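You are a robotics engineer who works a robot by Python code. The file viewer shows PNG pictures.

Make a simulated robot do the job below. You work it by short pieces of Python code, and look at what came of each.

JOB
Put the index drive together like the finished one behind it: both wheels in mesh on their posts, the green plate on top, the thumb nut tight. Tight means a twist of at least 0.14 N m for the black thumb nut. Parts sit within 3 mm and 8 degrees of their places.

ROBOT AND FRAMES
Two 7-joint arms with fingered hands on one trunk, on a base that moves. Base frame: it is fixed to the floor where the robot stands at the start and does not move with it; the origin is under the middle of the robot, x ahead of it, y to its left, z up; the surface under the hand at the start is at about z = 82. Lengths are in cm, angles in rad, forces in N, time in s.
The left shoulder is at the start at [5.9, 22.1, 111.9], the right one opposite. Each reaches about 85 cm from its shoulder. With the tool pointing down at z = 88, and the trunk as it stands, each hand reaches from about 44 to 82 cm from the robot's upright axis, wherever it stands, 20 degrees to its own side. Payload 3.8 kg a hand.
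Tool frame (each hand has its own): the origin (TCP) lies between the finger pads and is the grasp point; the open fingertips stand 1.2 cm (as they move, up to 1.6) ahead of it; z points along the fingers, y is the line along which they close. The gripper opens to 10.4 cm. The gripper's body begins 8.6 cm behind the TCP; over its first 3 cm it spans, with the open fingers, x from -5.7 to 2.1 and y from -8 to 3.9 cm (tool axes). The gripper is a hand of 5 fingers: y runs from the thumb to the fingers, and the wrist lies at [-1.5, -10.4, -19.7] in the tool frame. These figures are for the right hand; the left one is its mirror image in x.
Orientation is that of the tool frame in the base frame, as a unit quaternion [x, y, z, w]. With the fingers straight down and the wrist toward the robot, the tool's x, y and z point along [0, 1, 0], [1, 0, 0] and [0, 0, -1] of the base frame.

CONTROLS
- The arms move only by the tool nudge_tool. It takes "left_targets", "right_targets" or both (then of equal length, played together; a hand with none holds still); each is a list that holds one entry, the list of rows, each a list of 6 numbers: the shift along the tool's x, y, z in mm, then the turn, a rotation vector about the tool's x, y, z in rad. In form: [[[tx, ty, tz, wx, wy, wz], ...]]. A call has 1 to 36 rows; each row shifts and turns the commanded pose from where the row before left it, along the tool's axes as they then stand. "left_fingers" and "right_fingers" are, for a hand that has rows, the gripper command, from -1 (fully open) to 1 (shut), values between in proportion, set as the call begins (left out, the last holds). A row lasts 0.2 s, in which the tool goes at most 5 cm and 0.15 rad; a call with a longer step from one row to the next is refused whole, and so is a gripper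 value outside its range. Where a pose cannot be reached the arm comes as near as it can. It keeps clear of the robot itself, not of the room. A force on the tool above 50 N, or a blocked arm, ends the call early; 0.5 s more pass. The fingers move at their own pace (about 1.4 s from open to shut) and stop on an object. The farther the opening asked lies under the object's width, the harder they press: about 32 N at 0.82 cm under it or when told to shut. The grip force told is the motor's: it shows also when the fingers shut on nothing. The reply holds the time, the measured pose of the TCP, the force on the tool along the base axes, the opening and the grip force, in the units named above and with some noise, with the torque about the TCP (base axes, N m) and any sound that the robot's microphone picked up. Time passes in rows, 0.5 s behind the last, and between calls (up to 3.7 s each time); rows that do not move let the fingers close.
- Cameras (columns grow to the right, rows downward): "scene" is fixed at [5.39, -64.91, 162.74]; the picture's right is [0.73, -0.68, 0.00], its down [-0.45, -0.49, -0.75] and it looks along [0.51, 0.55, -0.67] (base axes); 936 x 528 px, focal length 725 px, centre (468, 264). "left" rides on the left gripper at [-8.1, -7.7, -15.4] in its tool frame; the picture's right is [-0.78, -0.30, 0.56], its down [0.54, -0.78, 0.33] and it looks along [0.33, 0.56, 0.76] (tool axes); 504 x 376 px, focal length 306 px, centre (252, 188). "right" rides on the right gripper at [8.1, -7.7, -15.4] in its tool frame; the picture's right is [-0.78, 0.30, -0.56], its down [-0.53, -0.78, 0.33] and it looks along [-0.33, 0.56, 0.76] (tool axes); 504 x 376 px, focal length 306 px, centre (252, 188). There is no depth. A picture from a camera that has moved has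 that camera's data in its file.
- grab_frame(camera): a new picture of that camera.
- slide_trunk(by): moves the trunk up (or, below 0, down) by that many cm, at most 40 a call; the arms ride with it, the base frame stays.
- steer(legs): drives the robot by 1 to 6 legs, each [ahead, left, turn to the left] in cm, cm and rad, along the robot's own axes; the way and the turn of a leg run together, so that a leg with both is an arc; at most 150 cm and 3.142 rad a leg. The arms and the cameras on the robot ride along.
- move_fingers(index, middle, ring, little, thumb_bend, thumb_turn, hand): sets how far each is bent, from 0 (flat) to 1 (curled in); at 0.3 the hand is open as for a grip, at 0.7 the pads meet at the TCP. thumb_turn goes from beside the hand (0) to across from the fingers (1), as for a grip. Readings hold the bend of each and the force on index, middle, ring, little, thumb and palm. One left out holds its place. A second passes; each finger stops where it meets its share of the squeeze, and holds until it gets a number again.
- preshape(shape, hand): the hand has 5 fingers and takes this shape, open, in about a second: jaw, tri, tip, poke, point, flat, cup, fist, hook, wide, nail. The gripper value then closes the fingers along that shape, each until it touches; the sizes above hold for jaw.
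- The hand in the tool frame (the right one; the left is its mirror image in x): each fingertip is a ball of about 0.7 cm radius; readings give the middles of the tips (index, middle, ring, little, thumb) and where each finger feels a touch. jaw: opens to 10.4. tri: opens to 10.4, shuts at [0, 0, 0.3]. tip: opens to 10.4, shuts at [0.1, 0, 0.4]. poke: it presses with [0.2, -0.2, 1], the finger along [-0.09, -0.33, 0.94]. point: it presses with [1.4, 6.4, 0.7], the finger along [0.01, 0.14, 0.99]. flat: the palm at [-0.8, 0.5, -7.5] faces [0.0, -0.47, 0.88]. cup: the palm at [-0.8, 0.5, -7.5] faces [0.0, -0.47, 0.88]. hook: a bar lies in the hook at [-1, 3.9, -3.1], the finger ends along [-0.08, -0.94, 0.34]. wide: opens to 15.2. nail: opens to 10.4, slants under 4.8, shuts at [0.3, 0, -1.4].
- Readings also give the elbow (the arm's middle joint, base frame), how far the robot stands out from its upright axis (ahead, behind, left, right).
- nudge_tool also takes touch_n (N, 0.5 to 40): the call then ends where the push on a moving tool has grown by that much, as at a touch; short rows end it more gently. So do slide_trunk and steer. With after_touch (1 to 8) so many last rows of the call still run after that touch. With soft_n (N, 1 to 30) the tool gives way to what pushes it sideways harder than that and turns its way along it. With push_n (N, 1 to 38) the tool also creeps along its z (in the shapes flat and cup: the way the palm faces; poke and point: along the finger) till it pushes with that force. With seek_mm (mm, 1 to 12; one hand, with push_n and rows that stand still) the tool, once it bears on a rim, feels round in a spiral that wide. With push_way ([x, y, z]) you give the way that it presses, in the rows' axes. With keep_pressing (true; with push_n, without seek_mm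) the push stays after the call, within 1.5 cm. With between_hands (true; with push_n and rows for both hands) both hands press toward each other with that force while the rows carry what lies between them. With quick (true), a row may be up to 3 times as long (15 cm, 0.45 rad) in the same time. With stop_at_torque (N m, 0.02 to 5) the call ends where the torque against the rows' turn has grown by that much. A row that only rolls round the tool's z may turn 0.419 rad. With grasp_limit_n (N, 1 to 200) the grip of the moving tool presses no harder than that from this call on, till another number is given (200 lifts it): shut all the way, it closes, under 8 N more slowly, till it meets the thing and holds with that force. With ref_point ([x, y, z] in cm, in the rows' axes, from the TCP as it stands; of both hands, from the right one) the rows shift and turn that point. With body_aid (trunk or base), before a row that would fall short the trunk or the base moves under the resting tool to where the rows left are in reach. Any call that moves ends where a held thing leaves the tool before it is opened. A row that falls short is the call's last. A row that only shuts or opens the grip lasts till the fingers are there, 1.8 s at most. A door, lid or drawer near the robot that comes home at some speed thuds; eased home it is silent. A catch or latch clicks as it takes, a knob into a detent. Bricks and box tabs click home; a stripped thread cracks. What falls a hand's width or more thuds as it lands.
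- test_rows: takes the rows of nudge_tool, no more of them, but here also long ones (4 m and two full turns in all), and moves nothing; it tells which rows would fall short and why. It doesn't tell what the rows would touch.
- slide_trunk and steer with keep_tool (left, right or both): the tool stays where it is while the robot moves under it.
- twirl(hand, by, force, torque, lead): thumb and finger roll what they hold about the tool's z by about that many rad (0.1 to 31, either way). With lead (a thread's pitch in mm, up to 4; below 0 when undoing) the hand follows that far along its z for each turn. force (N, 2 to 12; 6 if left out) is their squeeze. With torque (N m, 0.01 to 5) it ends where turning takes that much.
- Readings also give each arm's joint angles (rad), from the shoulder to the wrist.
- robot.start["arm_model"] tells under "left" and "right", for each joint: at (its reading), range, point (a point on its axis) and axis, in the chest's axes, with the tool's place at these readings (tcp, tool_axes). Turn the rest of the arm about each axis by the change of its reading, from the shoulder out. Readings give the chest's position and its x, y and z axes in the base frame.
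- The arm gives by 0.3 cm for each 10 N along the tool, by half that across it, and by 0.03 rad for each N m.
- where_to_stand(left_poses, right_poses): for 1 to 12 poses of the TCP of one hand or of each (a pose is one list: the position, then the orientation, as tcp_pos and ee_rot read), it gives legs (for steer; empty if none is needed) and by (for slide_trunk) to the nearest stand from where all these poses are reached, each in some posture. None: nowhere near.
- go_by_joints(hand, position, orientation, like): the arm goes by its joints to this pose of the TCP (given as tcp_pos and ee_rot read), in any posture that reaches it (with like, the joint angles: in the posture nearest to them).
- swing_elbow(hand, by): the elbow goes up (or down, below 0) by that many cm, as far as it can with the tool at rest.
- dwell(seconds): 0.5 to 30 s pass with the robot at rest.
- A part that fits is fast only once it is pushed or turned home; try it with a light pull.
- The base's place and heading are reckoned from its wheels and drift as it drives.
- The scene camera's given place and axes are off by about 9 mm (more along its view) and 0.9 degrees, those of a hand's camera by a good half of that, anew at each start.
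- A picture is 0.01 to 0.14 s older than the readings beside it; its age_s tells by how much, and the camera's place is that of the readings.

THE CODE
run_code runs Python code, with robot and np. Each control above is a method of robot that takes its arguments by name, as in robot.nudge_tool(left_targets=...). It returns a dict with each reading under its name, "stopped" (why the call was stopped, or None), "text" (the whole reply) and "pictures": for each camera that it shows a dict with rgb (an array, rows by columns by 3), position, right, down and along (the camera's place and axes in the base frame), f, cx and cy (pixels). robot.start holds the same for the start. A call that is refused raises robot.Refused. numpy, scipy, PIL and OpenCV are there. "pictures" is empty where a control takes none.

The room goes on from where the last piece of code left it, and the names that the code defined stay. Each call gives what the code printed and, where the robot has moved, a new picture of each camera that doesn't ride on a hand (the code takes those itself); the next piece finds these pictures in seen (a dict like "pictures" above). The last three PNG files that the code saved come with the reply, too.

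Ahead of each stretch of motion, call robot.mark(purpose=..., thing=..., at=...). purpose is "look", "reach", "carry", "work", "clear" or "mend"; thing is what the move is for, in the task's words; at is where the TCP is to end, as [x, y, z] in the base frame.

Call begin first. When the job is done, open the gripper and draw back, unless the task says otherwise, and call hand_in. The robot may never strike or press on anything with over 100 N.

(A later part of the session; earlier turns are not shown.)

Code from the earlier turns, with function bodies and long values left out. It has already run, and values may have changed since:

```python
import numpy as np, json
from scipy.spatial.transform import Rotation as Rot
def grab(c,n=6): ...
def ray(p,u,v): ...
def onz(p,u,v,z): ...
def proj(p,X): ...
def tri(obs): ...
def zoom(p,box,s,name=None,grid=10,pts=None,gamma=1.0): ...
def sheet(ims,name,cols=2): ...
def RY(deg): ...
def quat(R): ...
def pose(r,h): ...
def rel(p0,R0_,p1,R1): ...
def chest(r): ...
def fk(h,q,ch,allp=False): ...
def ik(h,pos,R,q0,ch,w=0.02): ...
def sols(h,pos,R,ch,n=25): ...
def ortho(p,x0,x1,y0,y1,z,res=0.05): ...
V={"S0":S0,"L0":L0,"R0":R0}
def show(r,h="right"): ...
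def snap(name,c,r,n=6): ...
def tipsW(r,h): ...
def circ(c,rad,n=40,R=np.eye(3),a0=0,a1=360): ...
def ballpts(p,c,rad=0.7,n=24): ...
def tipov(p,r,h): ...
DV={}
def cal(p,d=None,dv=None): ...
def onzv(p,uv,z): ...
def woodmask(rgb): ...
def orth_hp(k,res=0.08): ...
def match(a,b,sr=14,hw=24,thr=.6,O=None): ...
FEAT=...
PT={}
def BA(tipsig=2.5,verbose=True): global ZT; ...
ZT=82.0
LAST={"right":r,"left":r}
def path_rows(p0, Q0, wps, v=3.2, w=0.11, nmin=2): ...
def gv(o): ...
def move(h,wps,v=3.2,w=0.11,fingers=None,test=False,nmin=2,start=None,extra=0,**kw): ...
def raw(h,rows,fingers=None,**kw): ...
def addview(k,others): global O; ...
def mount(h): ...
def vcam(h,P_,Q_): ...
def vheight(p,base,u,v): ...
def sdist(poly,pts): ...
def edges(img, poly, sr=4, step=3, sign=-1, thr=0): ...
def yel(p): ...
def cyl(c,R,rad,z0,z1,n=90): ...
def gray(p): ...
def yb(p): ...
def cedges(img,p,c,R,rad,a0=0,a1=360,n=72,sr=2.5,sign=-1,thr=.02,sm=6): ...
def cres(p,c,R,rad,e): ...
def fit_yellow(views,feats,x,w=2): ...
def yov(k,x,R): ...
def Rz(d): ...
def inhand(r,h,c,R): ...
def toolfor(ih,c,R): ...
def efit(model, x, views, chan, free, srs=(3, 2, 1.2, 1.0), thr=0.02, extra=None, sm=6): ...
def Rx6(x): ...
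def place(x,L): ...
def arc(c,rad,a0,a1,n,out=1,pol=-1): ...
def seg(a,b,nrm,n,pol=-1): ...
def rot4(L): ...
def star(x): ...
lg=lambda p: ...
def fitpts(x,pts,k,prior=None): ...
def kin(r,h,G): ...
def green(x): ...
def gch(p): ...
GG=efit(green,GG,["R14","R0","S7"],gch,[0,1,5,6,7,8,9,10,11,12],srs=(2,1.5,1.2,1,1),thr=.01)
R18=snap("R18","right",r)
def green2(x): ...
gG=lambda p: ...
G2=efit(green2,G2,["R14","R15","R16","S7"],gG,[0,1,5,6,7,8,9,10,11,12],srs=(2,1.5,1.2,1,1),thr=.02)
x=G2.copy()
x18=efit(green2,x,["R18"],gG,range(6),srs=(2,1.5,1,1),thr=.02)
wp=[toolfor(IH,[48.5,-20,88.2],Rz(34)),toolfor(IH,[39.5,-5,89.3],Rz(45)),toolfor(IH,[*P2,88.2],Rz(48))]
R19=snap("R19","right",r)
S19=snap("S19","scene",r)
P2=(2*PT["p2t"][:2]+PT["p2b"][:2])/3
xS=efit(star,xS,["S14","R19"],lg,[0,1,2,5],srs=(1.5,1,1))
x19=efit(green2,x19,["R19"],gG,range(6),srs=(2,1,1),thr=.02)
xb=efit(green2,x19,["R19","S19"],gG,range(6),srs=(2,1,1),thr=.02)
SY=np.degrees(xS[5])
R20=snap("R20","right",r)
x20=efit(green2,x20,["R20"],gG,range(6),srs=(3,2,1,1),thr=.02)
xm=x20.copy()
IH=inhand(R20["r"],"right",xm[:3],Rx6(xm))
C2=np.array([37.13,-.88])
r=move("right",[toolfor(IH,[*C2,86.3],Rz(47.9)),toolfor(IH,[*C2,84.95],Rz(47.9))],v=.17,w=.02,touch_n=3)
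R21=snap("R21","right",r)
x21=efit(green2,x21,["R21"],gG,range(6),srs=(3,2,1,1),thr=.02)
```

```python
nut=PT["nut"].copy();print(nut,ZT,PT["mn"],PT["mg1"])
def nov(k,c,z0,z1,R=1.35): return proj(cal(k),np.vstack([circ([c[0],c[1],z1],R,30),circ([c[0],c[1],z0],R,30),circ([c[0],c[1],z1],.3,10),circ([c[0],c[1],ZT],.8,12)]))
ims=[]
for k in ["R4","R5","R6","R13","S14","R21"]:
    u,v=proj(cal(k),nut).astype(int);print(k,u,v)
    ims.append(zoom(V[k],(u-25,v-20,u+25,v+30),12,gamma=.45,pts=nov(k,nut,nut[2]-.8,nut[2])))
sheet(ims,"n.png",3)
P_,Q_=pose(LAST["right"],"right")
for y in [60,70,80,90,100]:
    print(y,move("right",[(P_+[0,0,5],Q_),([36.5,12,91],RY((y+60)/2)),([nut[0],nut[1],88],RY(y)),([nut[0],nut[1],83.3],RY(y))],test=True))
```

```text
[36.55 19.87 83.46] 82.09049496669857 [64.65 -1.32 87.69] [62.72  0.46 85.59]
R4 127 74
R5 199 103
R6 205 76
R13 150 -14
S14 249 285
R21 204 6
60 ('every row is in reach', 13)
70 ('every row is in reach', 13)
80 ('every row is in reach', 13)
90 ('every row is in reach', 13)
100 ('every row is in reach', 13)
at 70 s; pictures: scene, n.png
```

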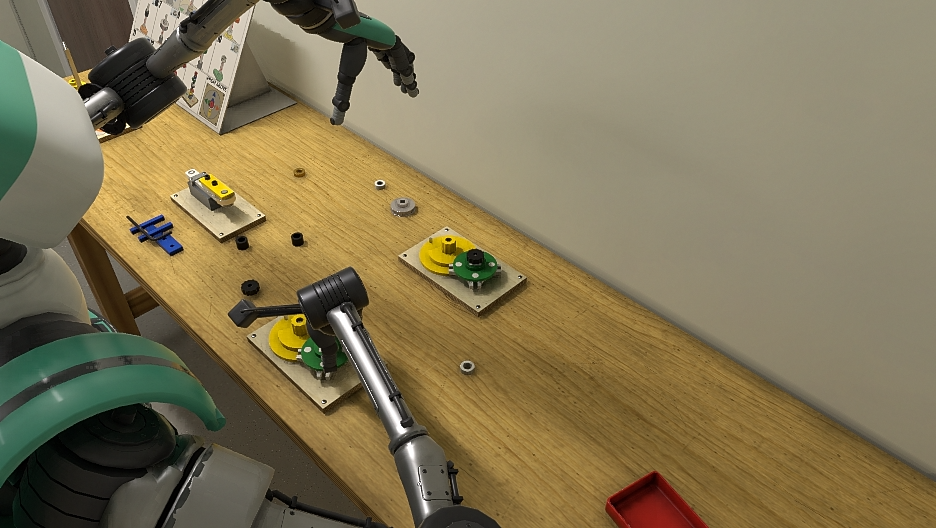

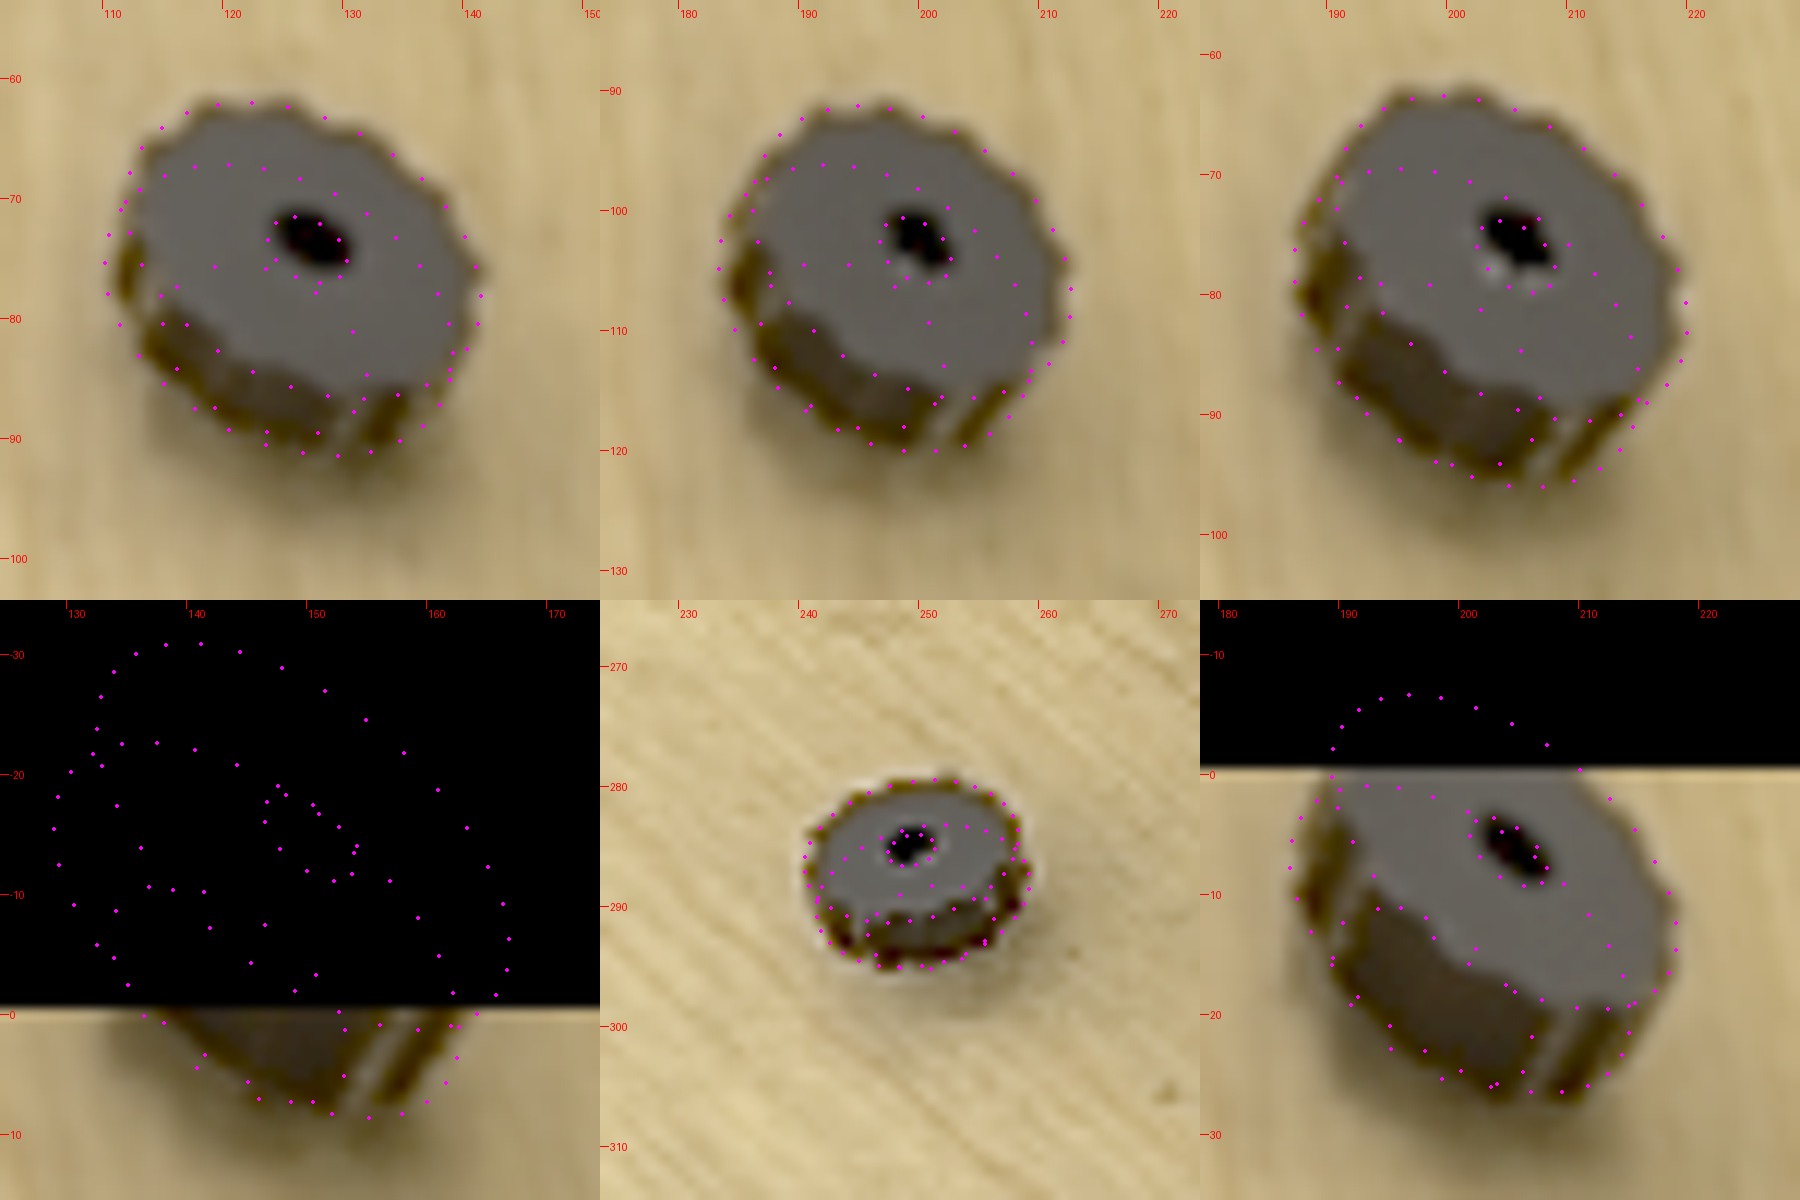

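```python
P_,Q_=pose(LAST["right"],"right")
robot.mark(purpose="clear",thing="green plate",at=list(P_+[0,0,4]))
r=raw("right",[[0]*6],fingers=gv(4.1))
P_,Q_=pose(r,"right")
robot.mark(purpose="reach",thing="black thumb nut",at=[nut[0],nut[1],83.5])
wp=[(P_+[0,0,3.6],Q_),([36.8,5,90.5],RY(63)),([nut[0],nut[1]-.8,88.5],RY(70))]
r=move("right",wp,v=2.8)
r=robot.preshape(shape="tip",hand="right");LAST["right"]=LAST["left"]=r;show(r)
R22=snap("R22","right",r);S22=snap("S22","scene",r)
u,v=proj(cal("R22"),nut).astype(int)
sheet([zoom(R22,(u-35,v-35,u+35,v+35),12,gamma=.45,pts=nov("R22",nut,nut[2]-.8,nut[2],1.3)),zoom(R22,(0,0,504,376),2,grid=50)],"d22.png")
```

```text
t 71.6 stopped: None
right tcp [37.16 -0.77 84.85] yaw 60.2 z [-0.03  0.01 -1.  ] F [-0.7, -0.2, -0.3] M [0.0, 0.0, 0.04] open 4.09 grip 0.0
  ff [0.0, 0.0, 0.0, 0.1, 0.2, 0.1] tips [[0.18, 2.58, -1.48], [-0.88, -0.4, -4.9], [-2.49, -0.69, -5.78], [-3.6, -0.85, -6.38], [0.04, -2.91, -1.51]] q [1.119, 0.836, -1.218, 2.288, 1.016, -1.114, 0.33]
  > right_touch: [-, -, -, -, [-0.22, -2.34, -0.64]]
  > right joints allow a turn about the tool's z of: [1.222, -3.491]
t 74.3 stopped: None
right tcp [36.27 19.09 88.42] yaw 70.2 z [-0. -0. -1.] F [-0.1, 1.2, -0.4] M [0.0, -0.01, -0.01] open 4.18 grip 0.0
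  ff [0.1, 0.0, 0.1, 0.0, 0.0, 0.1] tips [[0.09, 2.79, -1.43], [-0.93, -0.42, -4.78], [-2.54, -0.71, -5.61], [-3.67, -0.87, -6.21], [0.04, -2.91, -1.51]] q [1.323, 0.134, -1.344, 1.847, 0.962, -1.234, 0.4]
  > right joints allow a turn about the tool's z of: [1.92, -1.92]
t 75.2 stopped: None
right tcp [36.34 19.11 88.49] yaw 70.2 z [ 0. -0. -1.] F [1.1, -0.1, -0.3] M [-0.03, -0.05, -0.01] open 9.42 grip 0.1
  ff [0.0, 0.0, 0.0, 0.0, 0.1, 0.1] tips [[0.06, 5.54, 0.3], [-0.93, -0.42, -4.78], [-2.54, -0.71, -5.61], [-3.67, -0.87, -6.21], [0.09, -5.73, 0.19]] q [1.321, 0.138, -1.342, 1.848, 0.96, -1.232, 0.401]
at 76 s; pictures: scene
```

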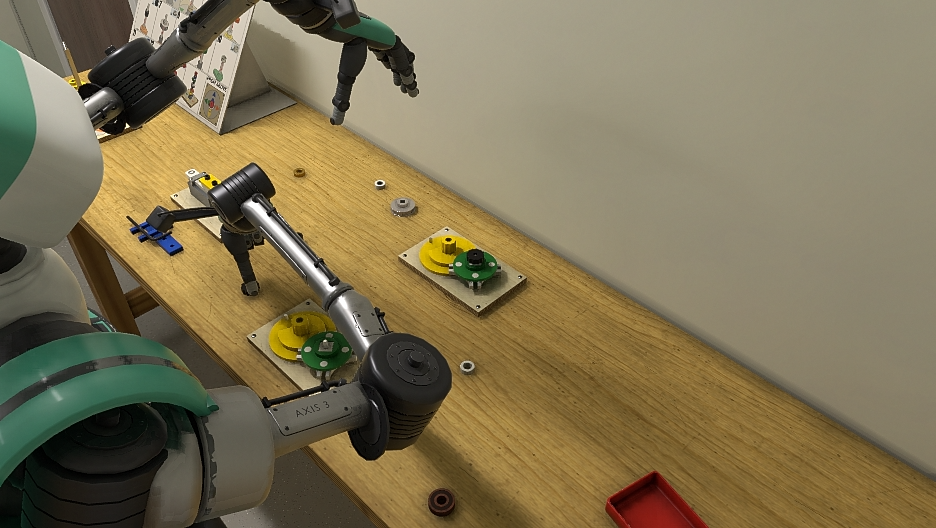

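View /workdir/runs/start0/d22.png

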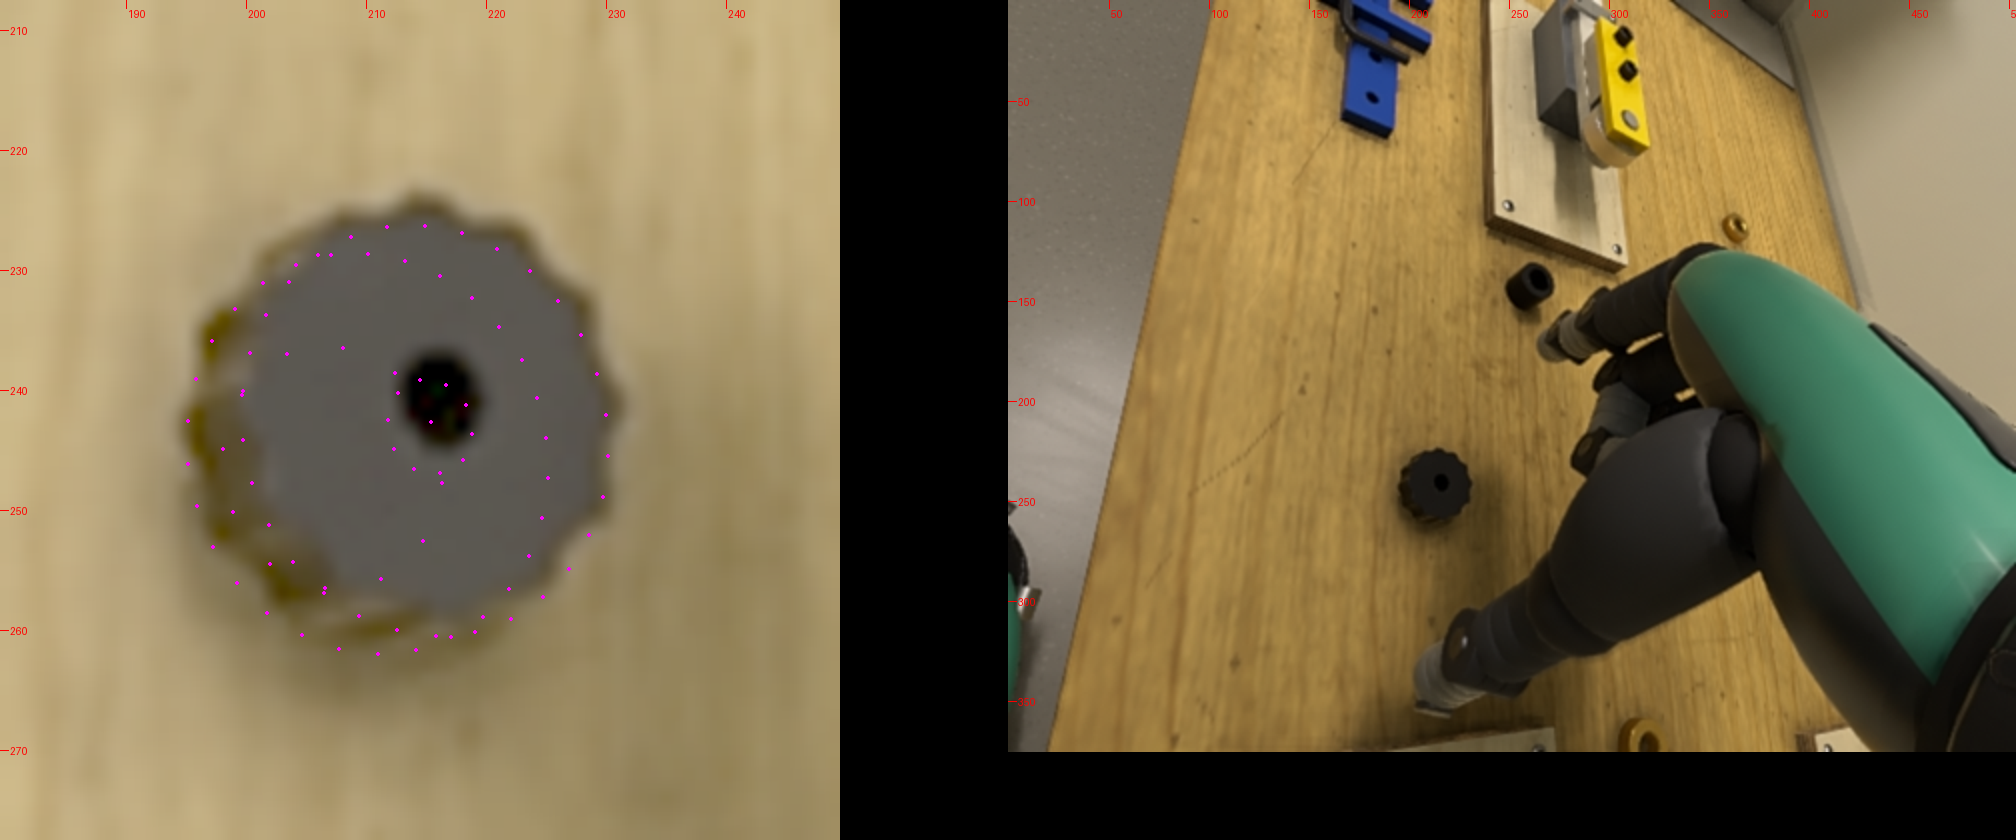

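```python
print(LAST["right"]["robot x, y, heading"],LAST["right"]["chest position"])
nl=onz(cal("R22"),215.7,241.2,83.44);print(nl)
r=move("right",[([nl[0],nl[1],85.8],RY(70)),([nl[0],nl[1],83.5],RY(70))],v=.9,fingers=gv(4.2),extra=1)
R23=snap("R23","right",r)
P_,Q_=pose(r,"right");print(Q_.T@(nl-P_))
zoom(R23,(200,185,310,300),9,"d23.png",gamma=.5,pts=np.vstack([nov("R23",nl,nl[2]-.8,nl[2],1.3)[:70],tipov(cal("R23"),r,"right")]))
```

```text
[0.37, 0.12, -0.001] [1.95, -0.03, 112.82]
[36.58 20.02 83.44]
t 77.8 stopped: None
right tcp [36.78 20.   83.54] yaw 69.9 z [-0.  0. -1.] F [-0.1, -0.5, 0.4] M [-0.02, 0.0, 0.01] open 4.11 grip 0.0
  ff [0.0, 0.0, 0.1, 0.1, 0.1, 0.1] tips [[-0.02, 2.78, 0.39], [-0.93, -0.42, -4.78], [-2.44, -0.69, -5.48], [-3.61, -0.81, -6.09], [0.01, -2.89, 0.31]] q [1.248, 0.124, -1.407, 1.775, 0.88, -1.14, 0.379]
  > right joints allow a turn about the tool's z of: [1.745, -1.745]
[ 0.19 -0.05  0.1 ]
at 78 s; pictures: scene, d23.png
```

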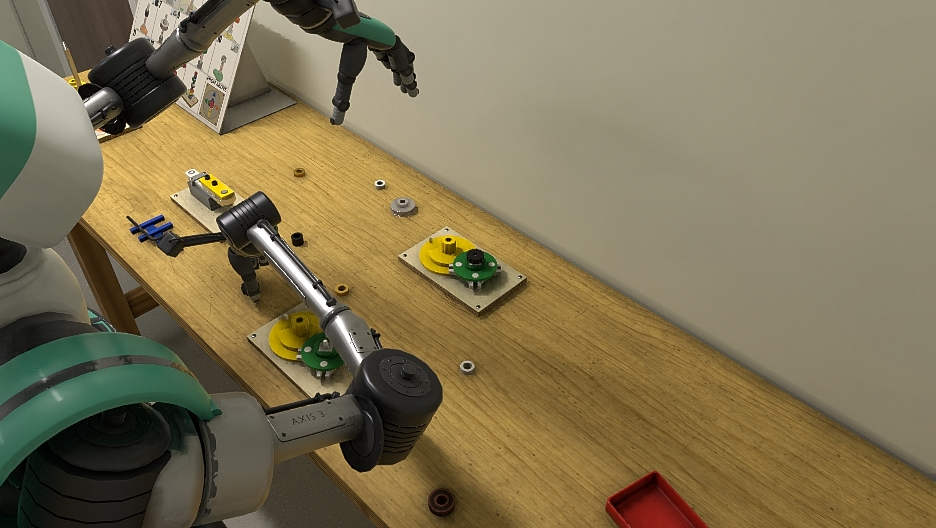

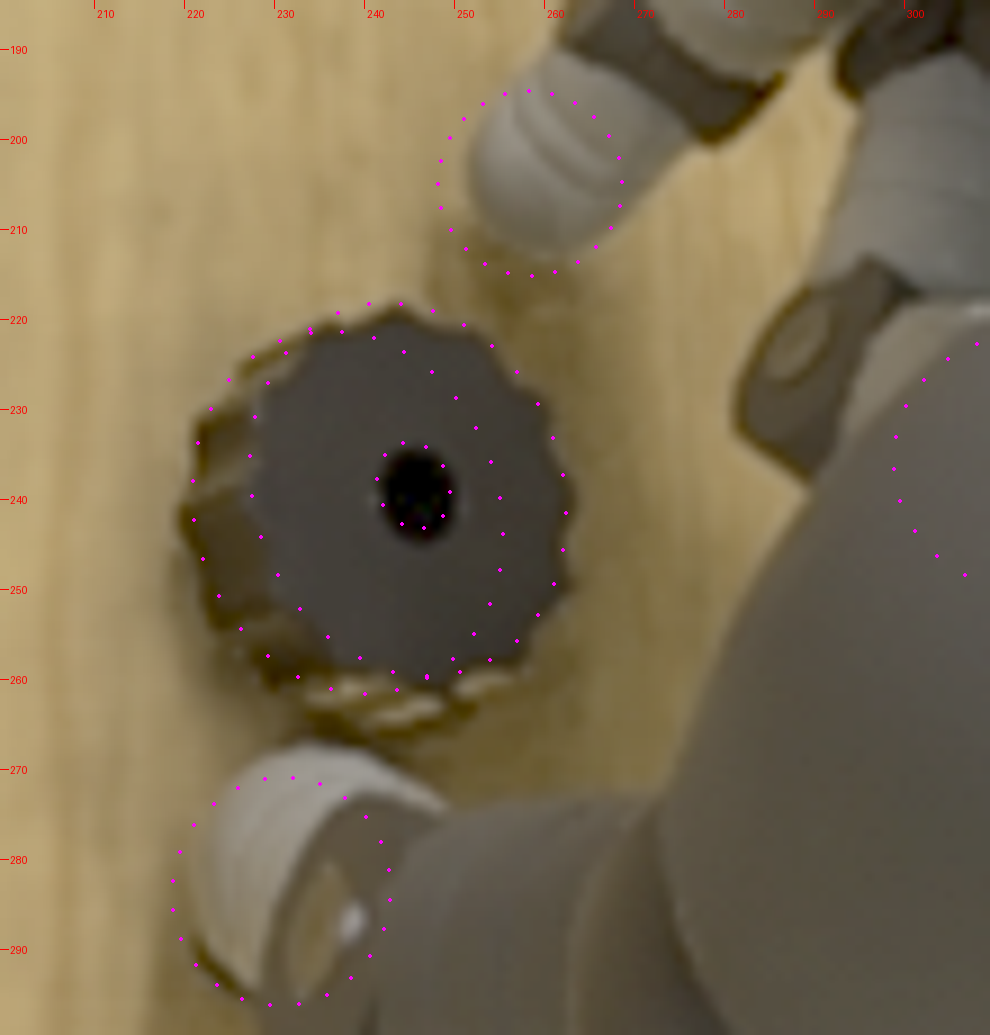

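```python
r=raw("right",[[2.2,-.6,1.0,0,0,0]])
r=raw("right",[[0]*6]*2,fingers=1,grasp_limit_n=7)
R24=snap("R24","right",r)
zoom(R24,(200,185,310,300),9,"d24.png",gamma=.5,pts=np.vstack([nov("R24",nl,nl[2]-.8,nl[2],1.3)[:70]]))
```

```text
t 78.3 stopped: None
right tcp [36.61 20.09 83.38] yaw 69.9 z [-0.    0.01 -1.  ] F [0.4, 0.2, -0.3] M [0.03, -0.03, -0.01] open 4.12 grip 0.0
  ff [0.1, 0.1, 0.0, 0.0, 0.0, 0.0] tips [[-0.02, 2.78, 0.39], [-0.93, -0.42, -4.78], [-2.44, -0.69, -5.48], [-3.61, -0.81, -6.09], [0.01, -2.89, 0.31]] q [1.246, 0.122, -1.41, 1.778, 0.874, -1.14, 0.384]
  > right joints allow a turn about the tool's z of: [1.745, -1.745]
t 80.0 stopped: None
right tcp [36.63 20.08 83.38] yaw 69.9 z [-0.  0. -1.] F [-0.2, 0.1, -0.2] M [0.02, -0.02, 0.01] open 1.99 grip 7.3
  ff [7.2, 0.0, 0.0, 0.0, 7.3, 0.1] tips [[0.0, 1.88, 0.44], [-0.76, -0.4, -5.35], [-2.49, -0.78, -6.07], [-3.61, -0.85, -6.8], [-0.02, -2.03, 0.31]] q [1.246, 0.122, -1.41, 1.778, 0.874, -1.14, 0.384]
  > right_touch: [[0.15, 1.35, 0.38], -, -, -, [0.05, -1.4, 0.24]]
  > right joints allow a turn about the tool's z of: [1.745, -1.745]
at 80 s; pictures: scene, d24.png
```

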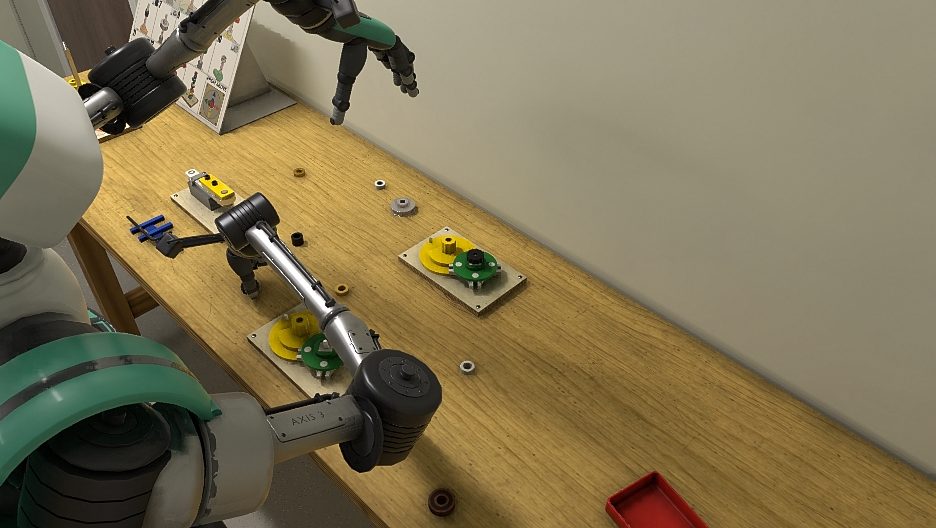

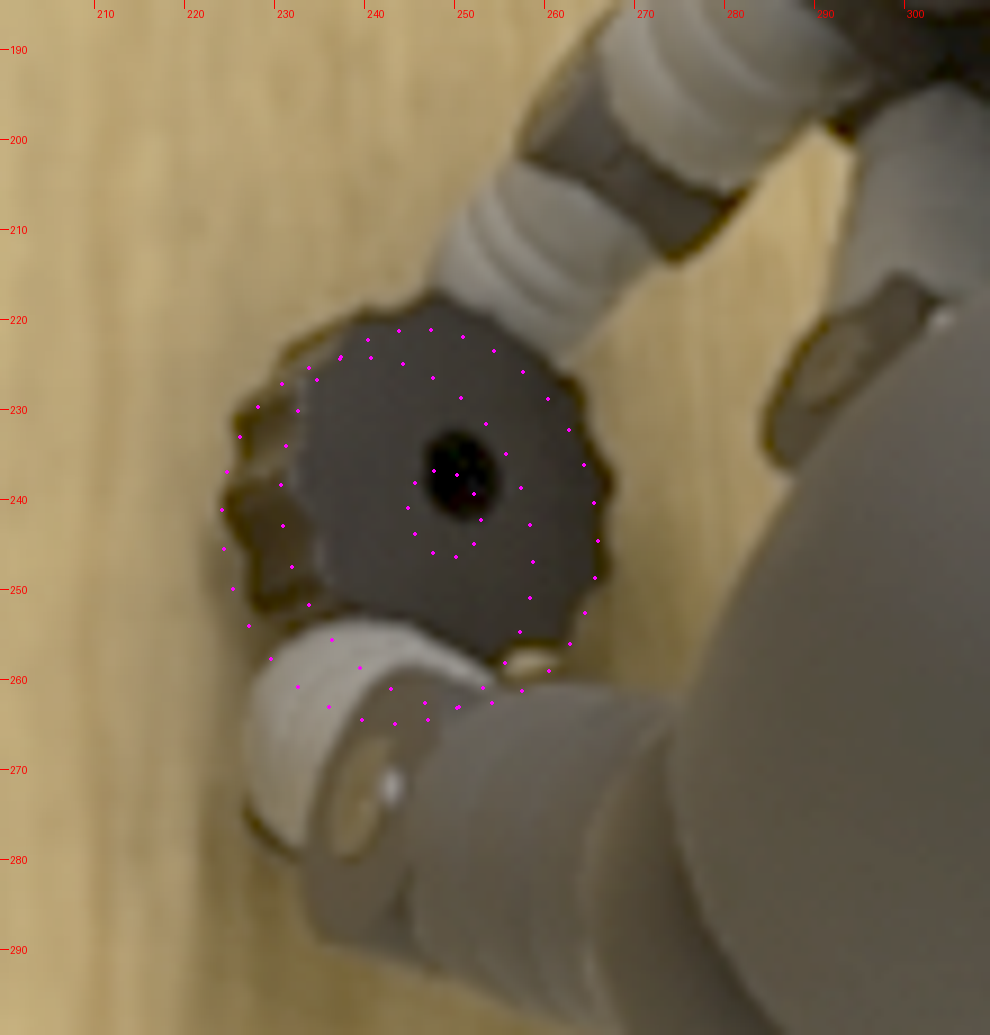

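```python
P_,Q_=pose(R24["r"],"right")
nt=onz(cal("R24"),250.9,237.4,83.44);NT=Q_.T@(nt-P_);print(NT)
ST=PT["p2t"].copy();print(ST)
Qn=RY(66)
def tcp_for_nut(bottom,Q): return np.array(bottom,float)-Q@(NT+[0,0,1.35])
robot.mark(purpose="carry",thing="black thumb nut",at=list(tcp_for_nut(ST-[0,0,.1],Qn)))
wp=[(P_+[0,-.3,4],Q_),([36.8,12,90.3],RY(68.5)),([37.0,4,90.6],RY(67)),(tcp_for_nut(ST+[0,0,1.3],Qn),Qn)]
r=move("right",wp,v=2.6,extra=2)
R25=snap("R25","right",r);S25=snap("S25","scene",r)
P_,Q_=pose(r,"right");c=P_+Q_@NT;print(c)
sheet([zoom(R25,(190,185,300,295),8,gamma=.6,pts=np.vstack([nov("R25",c,c[2]-.8,c[2],1.3)[:70],proj(cal("R25"),[ST])])),zoom(S25,(295,305,355,375),12,gamma=.6,pts=np.vstack([nov("S25",c,c[2]-.8,c[2],1.3)[:70],proj(cal("S25"),[ST])]))],"d25.png")
```

```text
[-0.01  0.25 -0.06]
[37.1  -0.86 87.36]
t 83.2 stopped: None
right tcp [36.91 -1.08 90.08] yaw 65.9 z [-0.01 -0.   -1.  ] F [0.1, 0.4, -0.8] M [0.02, 0.01, 0.03] open 2.02 grip 6.8
  ff [7.3, 0.0, 0.1, 0.0, 7.3, 0.0] tips [[0.0, 1.88, 0.44], [-0.76, -0.3, -5.88], [-2.48, -0.37, -6.59], [-3.71, -0.54, -7.11], [-0.02, -2.03, 0.31]] q [1.211, 0.838, -1.136, 2.323, 1.185, -1.194, 0.237]
  > right_touch: [[0.16, 1.22, 0.41], -, -, -, [-0.02, -1.31, 0.36]]
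  > right joints allow a turn about the tool's z of: [2.443, -3.491]
[37.02 -0.86 90.14]
at 83 s; pictures: scene, d25.png
```

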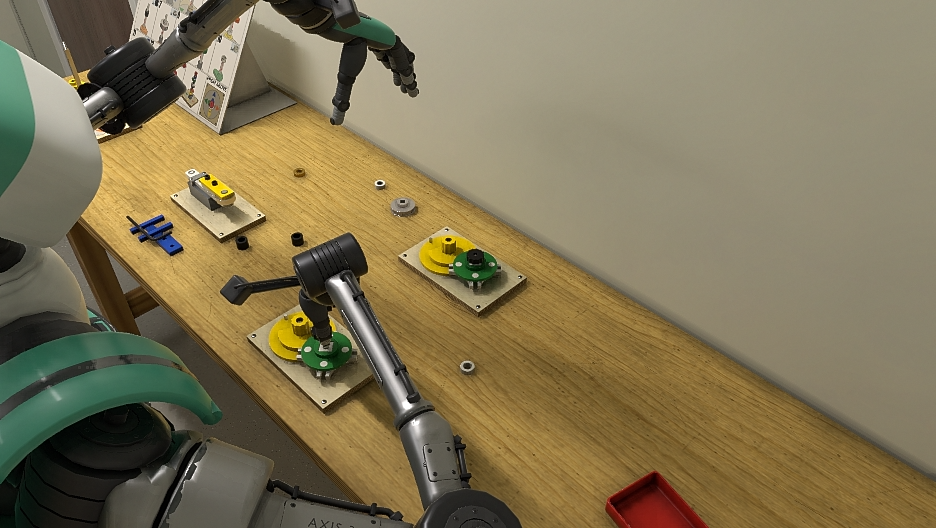

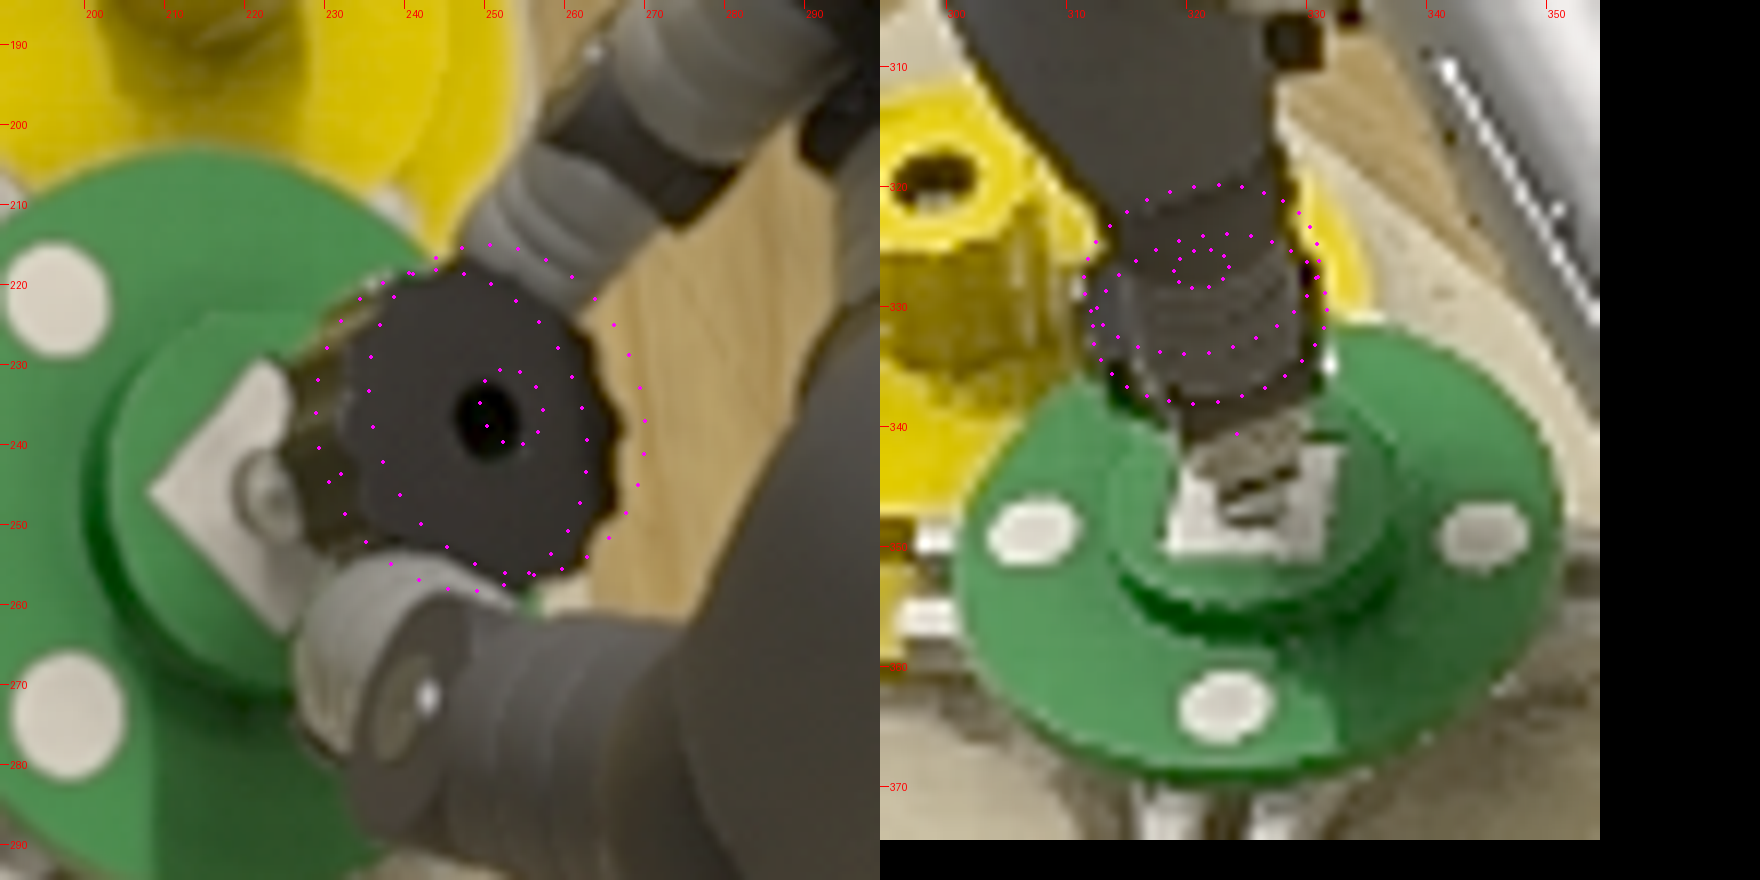

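```python
ms=[]
for k,p in V.items():
    if p["cam"]=="right":
        P_,Q_=pose(p["r"],"right");A=np.stack([p["right"],p["down"],p["along"]],1)
        ms.append(np.r_[Q_.T@(p["position"]-P_),Rot.from_matrix(Q_.T@A).as_rotvec()])
ms=np.array(ms);mm=np.median(ms,0);print(mm,ms.std(0),ms[-3:]-mm)
def toolfromcam(k):
    p=V[k];A=np.stack([p["right"],p["down"],p["along"]],1);U,_,Vt=np.linalg.svd(A);A=U@Vt
    Q_=A@Rot.from_rotvec(mm[3:]).as_matrix().T;return p["position"]-Q_@mm[:3],Q_
print(toolfromcam("R24"),toolfromcam("R25"))
addview("R24",["S1","R4","R5"]);addview("R25",["S1","R4","R11"]);addview("R22",["S1","R4","R5"]);FEAT["nut"].append(("R22",215.7,241.2));BA(verbose=False)
print(ZT,PT["nut"],PT["p2t"],DV["R24"],DV["R25"])
xp=G2.copy();xp[:6]=np.r_[37.13,-.88,85.1,0,0,np.radians(48)]
def green3(x):
    Rg,z1,Rh,z2,hs,rd,dr=x[6:13]
    return place(x,[arc([0,0,z2],Rh,0,350,36,1,-1)]+rot4([seg([hs-.02,-hs,z2],[hs-.02,hs,z2],[1,0,0],9),arc([rd,0,z1+.04],dr,0,345,24,1,-1)]))
xp=efit(green3,xp,["R25","S25","S22"],gG,[0,1,2,5],srs=(2,1.5,1,1));print("plate",xp[:3],np.degrees(xp[5]))
xq=efit(green3,xp,["R25"],gG,[0,1,5],srs=(1.5,1,1));print("plate R25",xq[:3],np.degrees(xq[5]))
p24=cal("R24");nt=onz(p24,250.9,237.4,PT["nut"][2]);rng=np.linalg.norm(nt-p24["position"])
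o,d=ray(cal("R25"),250.5,237.1);c=o+d*rng;print("nut top",c,"stud",PT["p2t"],"shoulder",onz(cal("R25"),223.5,246.3,xq[2]+1.2))
sheet([zoom(R25,(180,200,290,300),8,gamma=.6,pts=np.vstack([nov("R25",c,c[2]-.8,c[2],1.35)[:70],proj(cal("R25"),green3(xq)[0])])),zoom(S25,(295,305,355,375),12,gamma=.6,pts=np.vstack([nov("S25",c,c[2]-.8,c[2],1.35)[:70]]))],"e25.png")
```

```text
[  8.09  -7.6  -15.43  -0.67   0.67   2.51] [0.12 0.08 0.08 0.   0.   0.  ] [[-0.12  0.02 -0.07  0.   -0.   -0.  ]
 [-0.1   0.17 -0.06  0.   -0.    0.  ]
 [-0.   -0.04  0.1  -0.    0.   -0.  ]]
(array([36.74, 20.19, 83.41]), array([[-0.94,  0.34, -0.  ],
       [ 0.34,  0.94,  0.  ],
       [ 0.  ,  0.  , -1.  ]])) (array([36.91, -1.1 , 89.99]), array([[-0.91,  0.41, -0.  ],
       [ 0.41,  0.91, -0.  ],
       [ 0.  , -0.  , -1.  ]]))
{'S1': 35, 'R4': 13, 'R5': 26}
{'S1': 77, 'R4': 77, 'R11': 64}
{'S1': 30, 'R4': 9, 'R5': 19}
82.02018348879278 [36.6  20.03 83.31] [37.11 -0.81 87.3 ] [-0.02 -0.06 -0.01  0.   -0.   -0.  ] [ 0.01  0.    0.05 -0.   -0.   -0.  ]
efit n {'R25': 99, 'S25': 136, 'S22': 152} med 0.1
plate [37.19 -0.76 84.99] 47.927555391422416
efit n {'R25': 98} med 0.111
plate R25 [37.19 -0.75 84.99] 48.055755776560424
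nut top [36.95 -0.91 89.93] stud [37.11 -0.81 87.3 ] shoulder [37.09 -0.79 86.19]
at 83 s; pictures: e25.png
```

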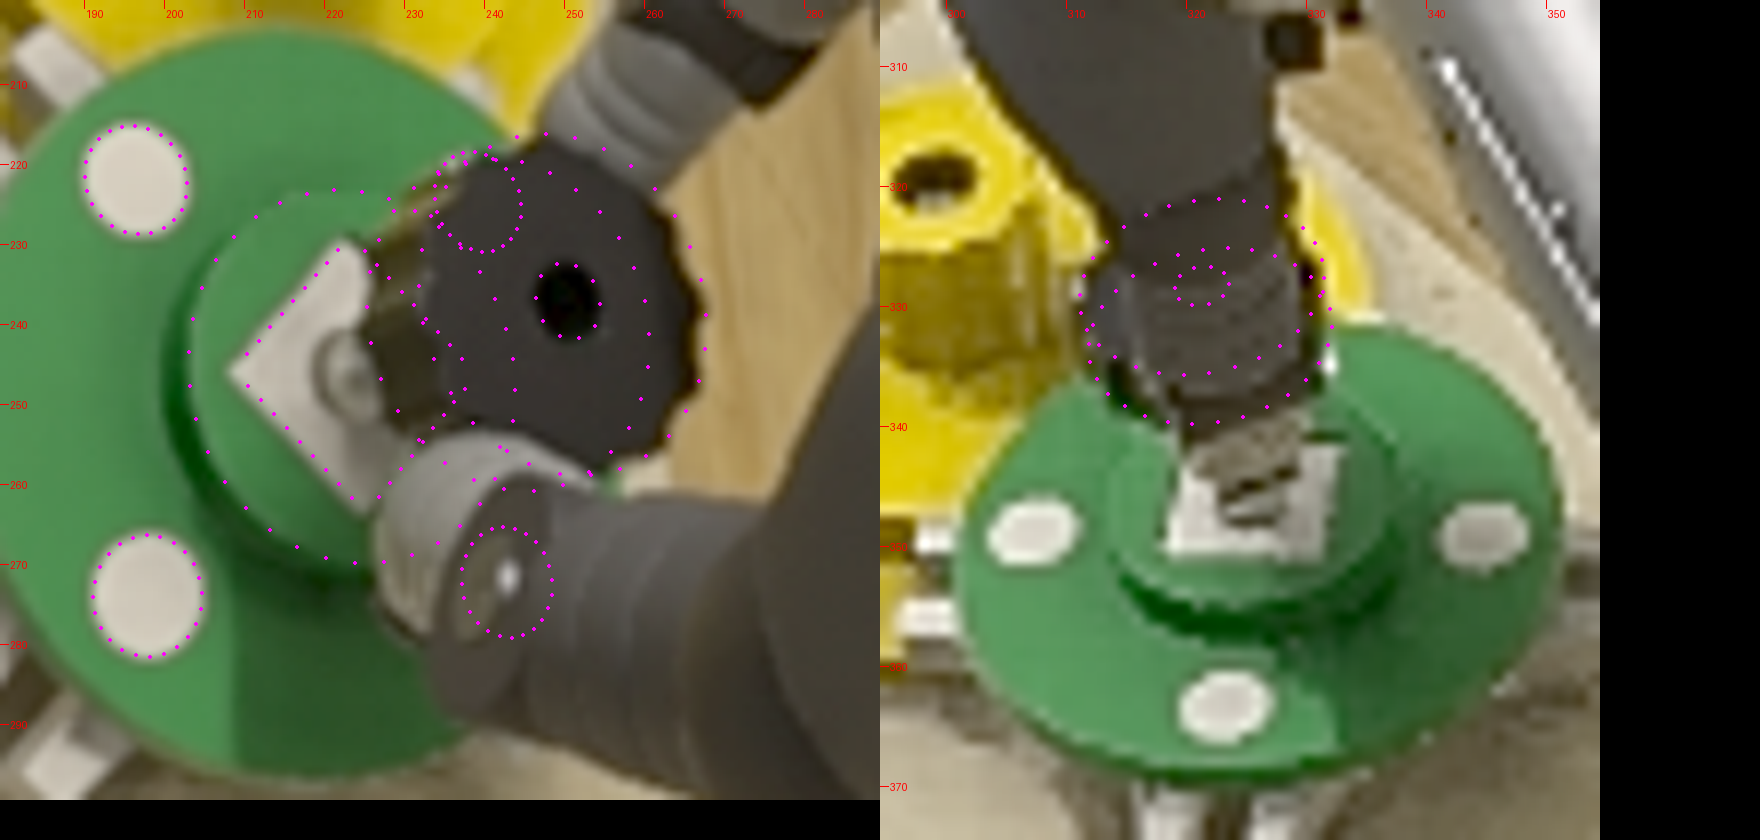

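```python
P_,Q_=pose(LAST["right"],"right")
d=np.array([37.14-c[0],-.78-c[1],0])
Qn=RY(65.9)
r=move("right",[(P_+d+[0,0,-.8],Qn),(P_+d+[0,0,-1.85],Qn)],v=.2,touch_n=2.5)
R26=snap("R26","right",r);S26=snap("S26","scene",r)
print(toolfromcam("R26")[0]-toolfromcam("R25")[0])
xq2=efit(green3,xq,["R26"],gG,[0,1,5],srs=(3,1.5,1,1));print("plate R26",xq2[:3],np.degrees(xq2[5]))
o,d_=ray(cal("R26"),250.5,237.1);c2=o+d_*rng;print("nut top if unmoved in hand",c2)
sheet([zoom(R26,(190,190,300,290),8,gamma=.6,pts=np.vstack([nov("R26",c2,c2[2]-.8,c2[2],1.35)[:70]])),zoom(S26,(295,305,355,375),12,gamma=.6,pts=np.vstack([nov("S26",c2,c2[2]-.8,c2[2],1.35)[:70]]))],"d26.png")
```

```text
t 86.6 stopped: stopped in row 12 (right hand): the force on the tool changed by as much as was asked; the commanded pose now lies on the row's line, as far along as the tool got
right tcp [37.22 -0.99 88.09] yaw 66.0 z [ 0.01  0.01 -1.  ] F [0.8, 0.8, -2.6] M [0.03, 0.01, 0.01] open 1.87 grip 7.2
  ff [7.4, 0.0, 0.0, 0.0, 6.7, 0.1] tips [[0.0, 1.88, 0.44], [-0.76, -0.3, -5.88], [-2.48, -0.37, -6.59], [-3.71, -0.54, -7.11], [0.15, -1.93, 0.29]] q [1.169, 0.841, -1.164, 2.309, 1.131, -1.15, 0.22]
  > right_touch: [[0.09, 1.33, 0.37], -, -, -, [0.03, -1.45, 0.34]]
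  > right joints allow a turn about the tool's z of: [2.269, -3.491]
  > stopped in row 12 (right hand): the force on the tool changed by as much as was asked; the commanded pose now lies on the row's line, as far along as the tool got
[ 0.32  0.12 -1.96]
efit n {'R26': 74} med 0.101
plate R26 [37.2  -0.79 84.99] 47.98749026039537
nut top if unmoved in hand [37.25 -0.79 87.93]
at 87 s; pictures: scene, d26.png
```

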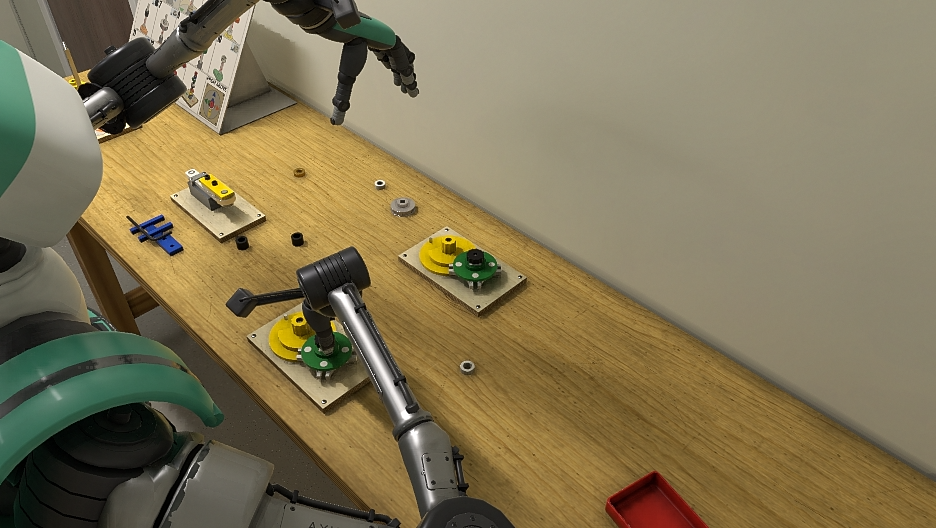

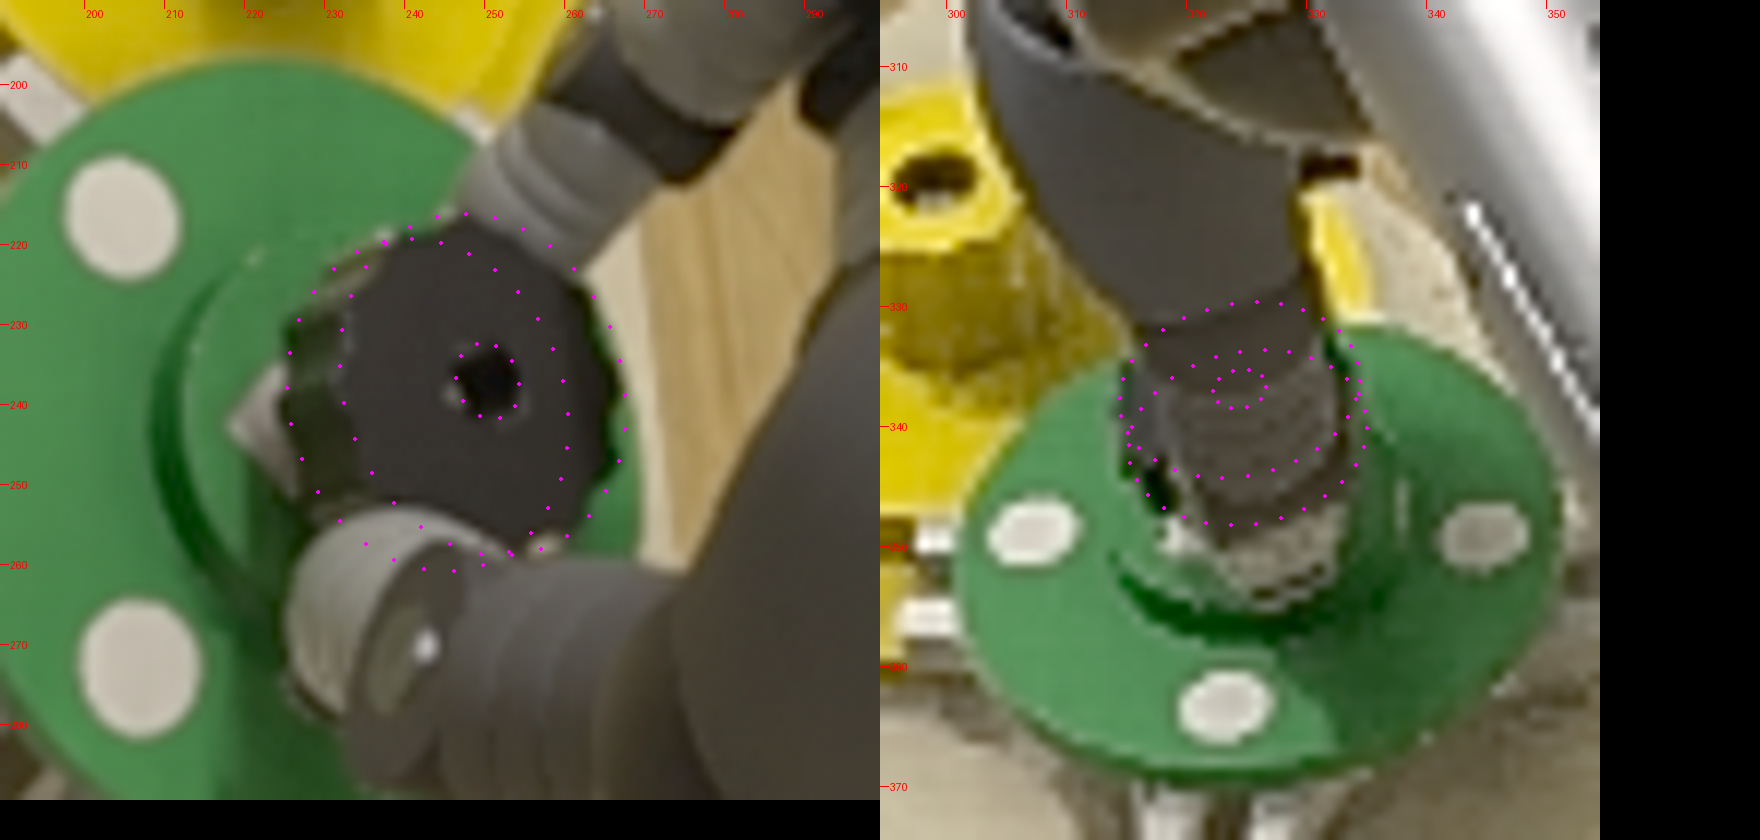

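```python
print(PT["mn"],PT["mg1"],PT["mn"][2]-PT["mg1"][2])
P_,Q_=pose(LAST["right"],"right")
robot.mark(purpose="work",thing="black thumb nut",at=list(P_-[0,0,.35]))
r=robot.twirl(hand="right",by=12.5,force=6,torque=0.2,lead=1.0);LAST["right"]=LAST["left"]=r;show(r)
R27=snap("R27","right",r);S27=snap("S27","scene",r)
xq2=efit(green3,xq,["R27"],gG,[0,1,5],srs=(3,1.5,1,1));print("plate R27",xq2[:3],np.degrees(xq2[5]))
def axisov(k,xy,zs): return proj(cal(k),[[xy[0],xy[1],z] for z in zs])
sheet([zoom(R27,(190,190,300,290),8,gamma=.6,pts=axisov("R27",xq2[:2]-[.04,.02],[87.3,87.5,87.7,87.9])),zoom(S27,(295,305,355,375),12,gamma=.6)],"d27.png")
```

```text
[64.7  -1.28 87.63] [62.76  0.5  85.53] 2.099829376490632
t 120.7 stopped: None
right tcp [37.2  -0.97 87.91] yaw 65.9 z [ 0.01  0.01 -1.  ] F [-0.5, -0.8, 0.0] M [-0.03, -0.03, 0.0] open 2.89 grip 0.2
  ff [0.0, 0.0, 0.1, 0.0, 0.0, 0.1] tips [[0.46, 2.22, 0.43], [-0.72, -0.35, -5.08], [-2.5, -0.49, -5.95], [-3.66, -0.66, -6.6], [-0.29, -2.39, 0.32]] q [1.166, 0.843, -1.166, 2.307, 1.127, -1.147, 0.218]
  > fingers rolled: 12.444
  > strokes: 17
efit n {'R27': 79} med 0.091
plate R27 [37.22 -0.76 84.99] 48.09172935765476
at 121 s; pictures: scene, d27.png
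```

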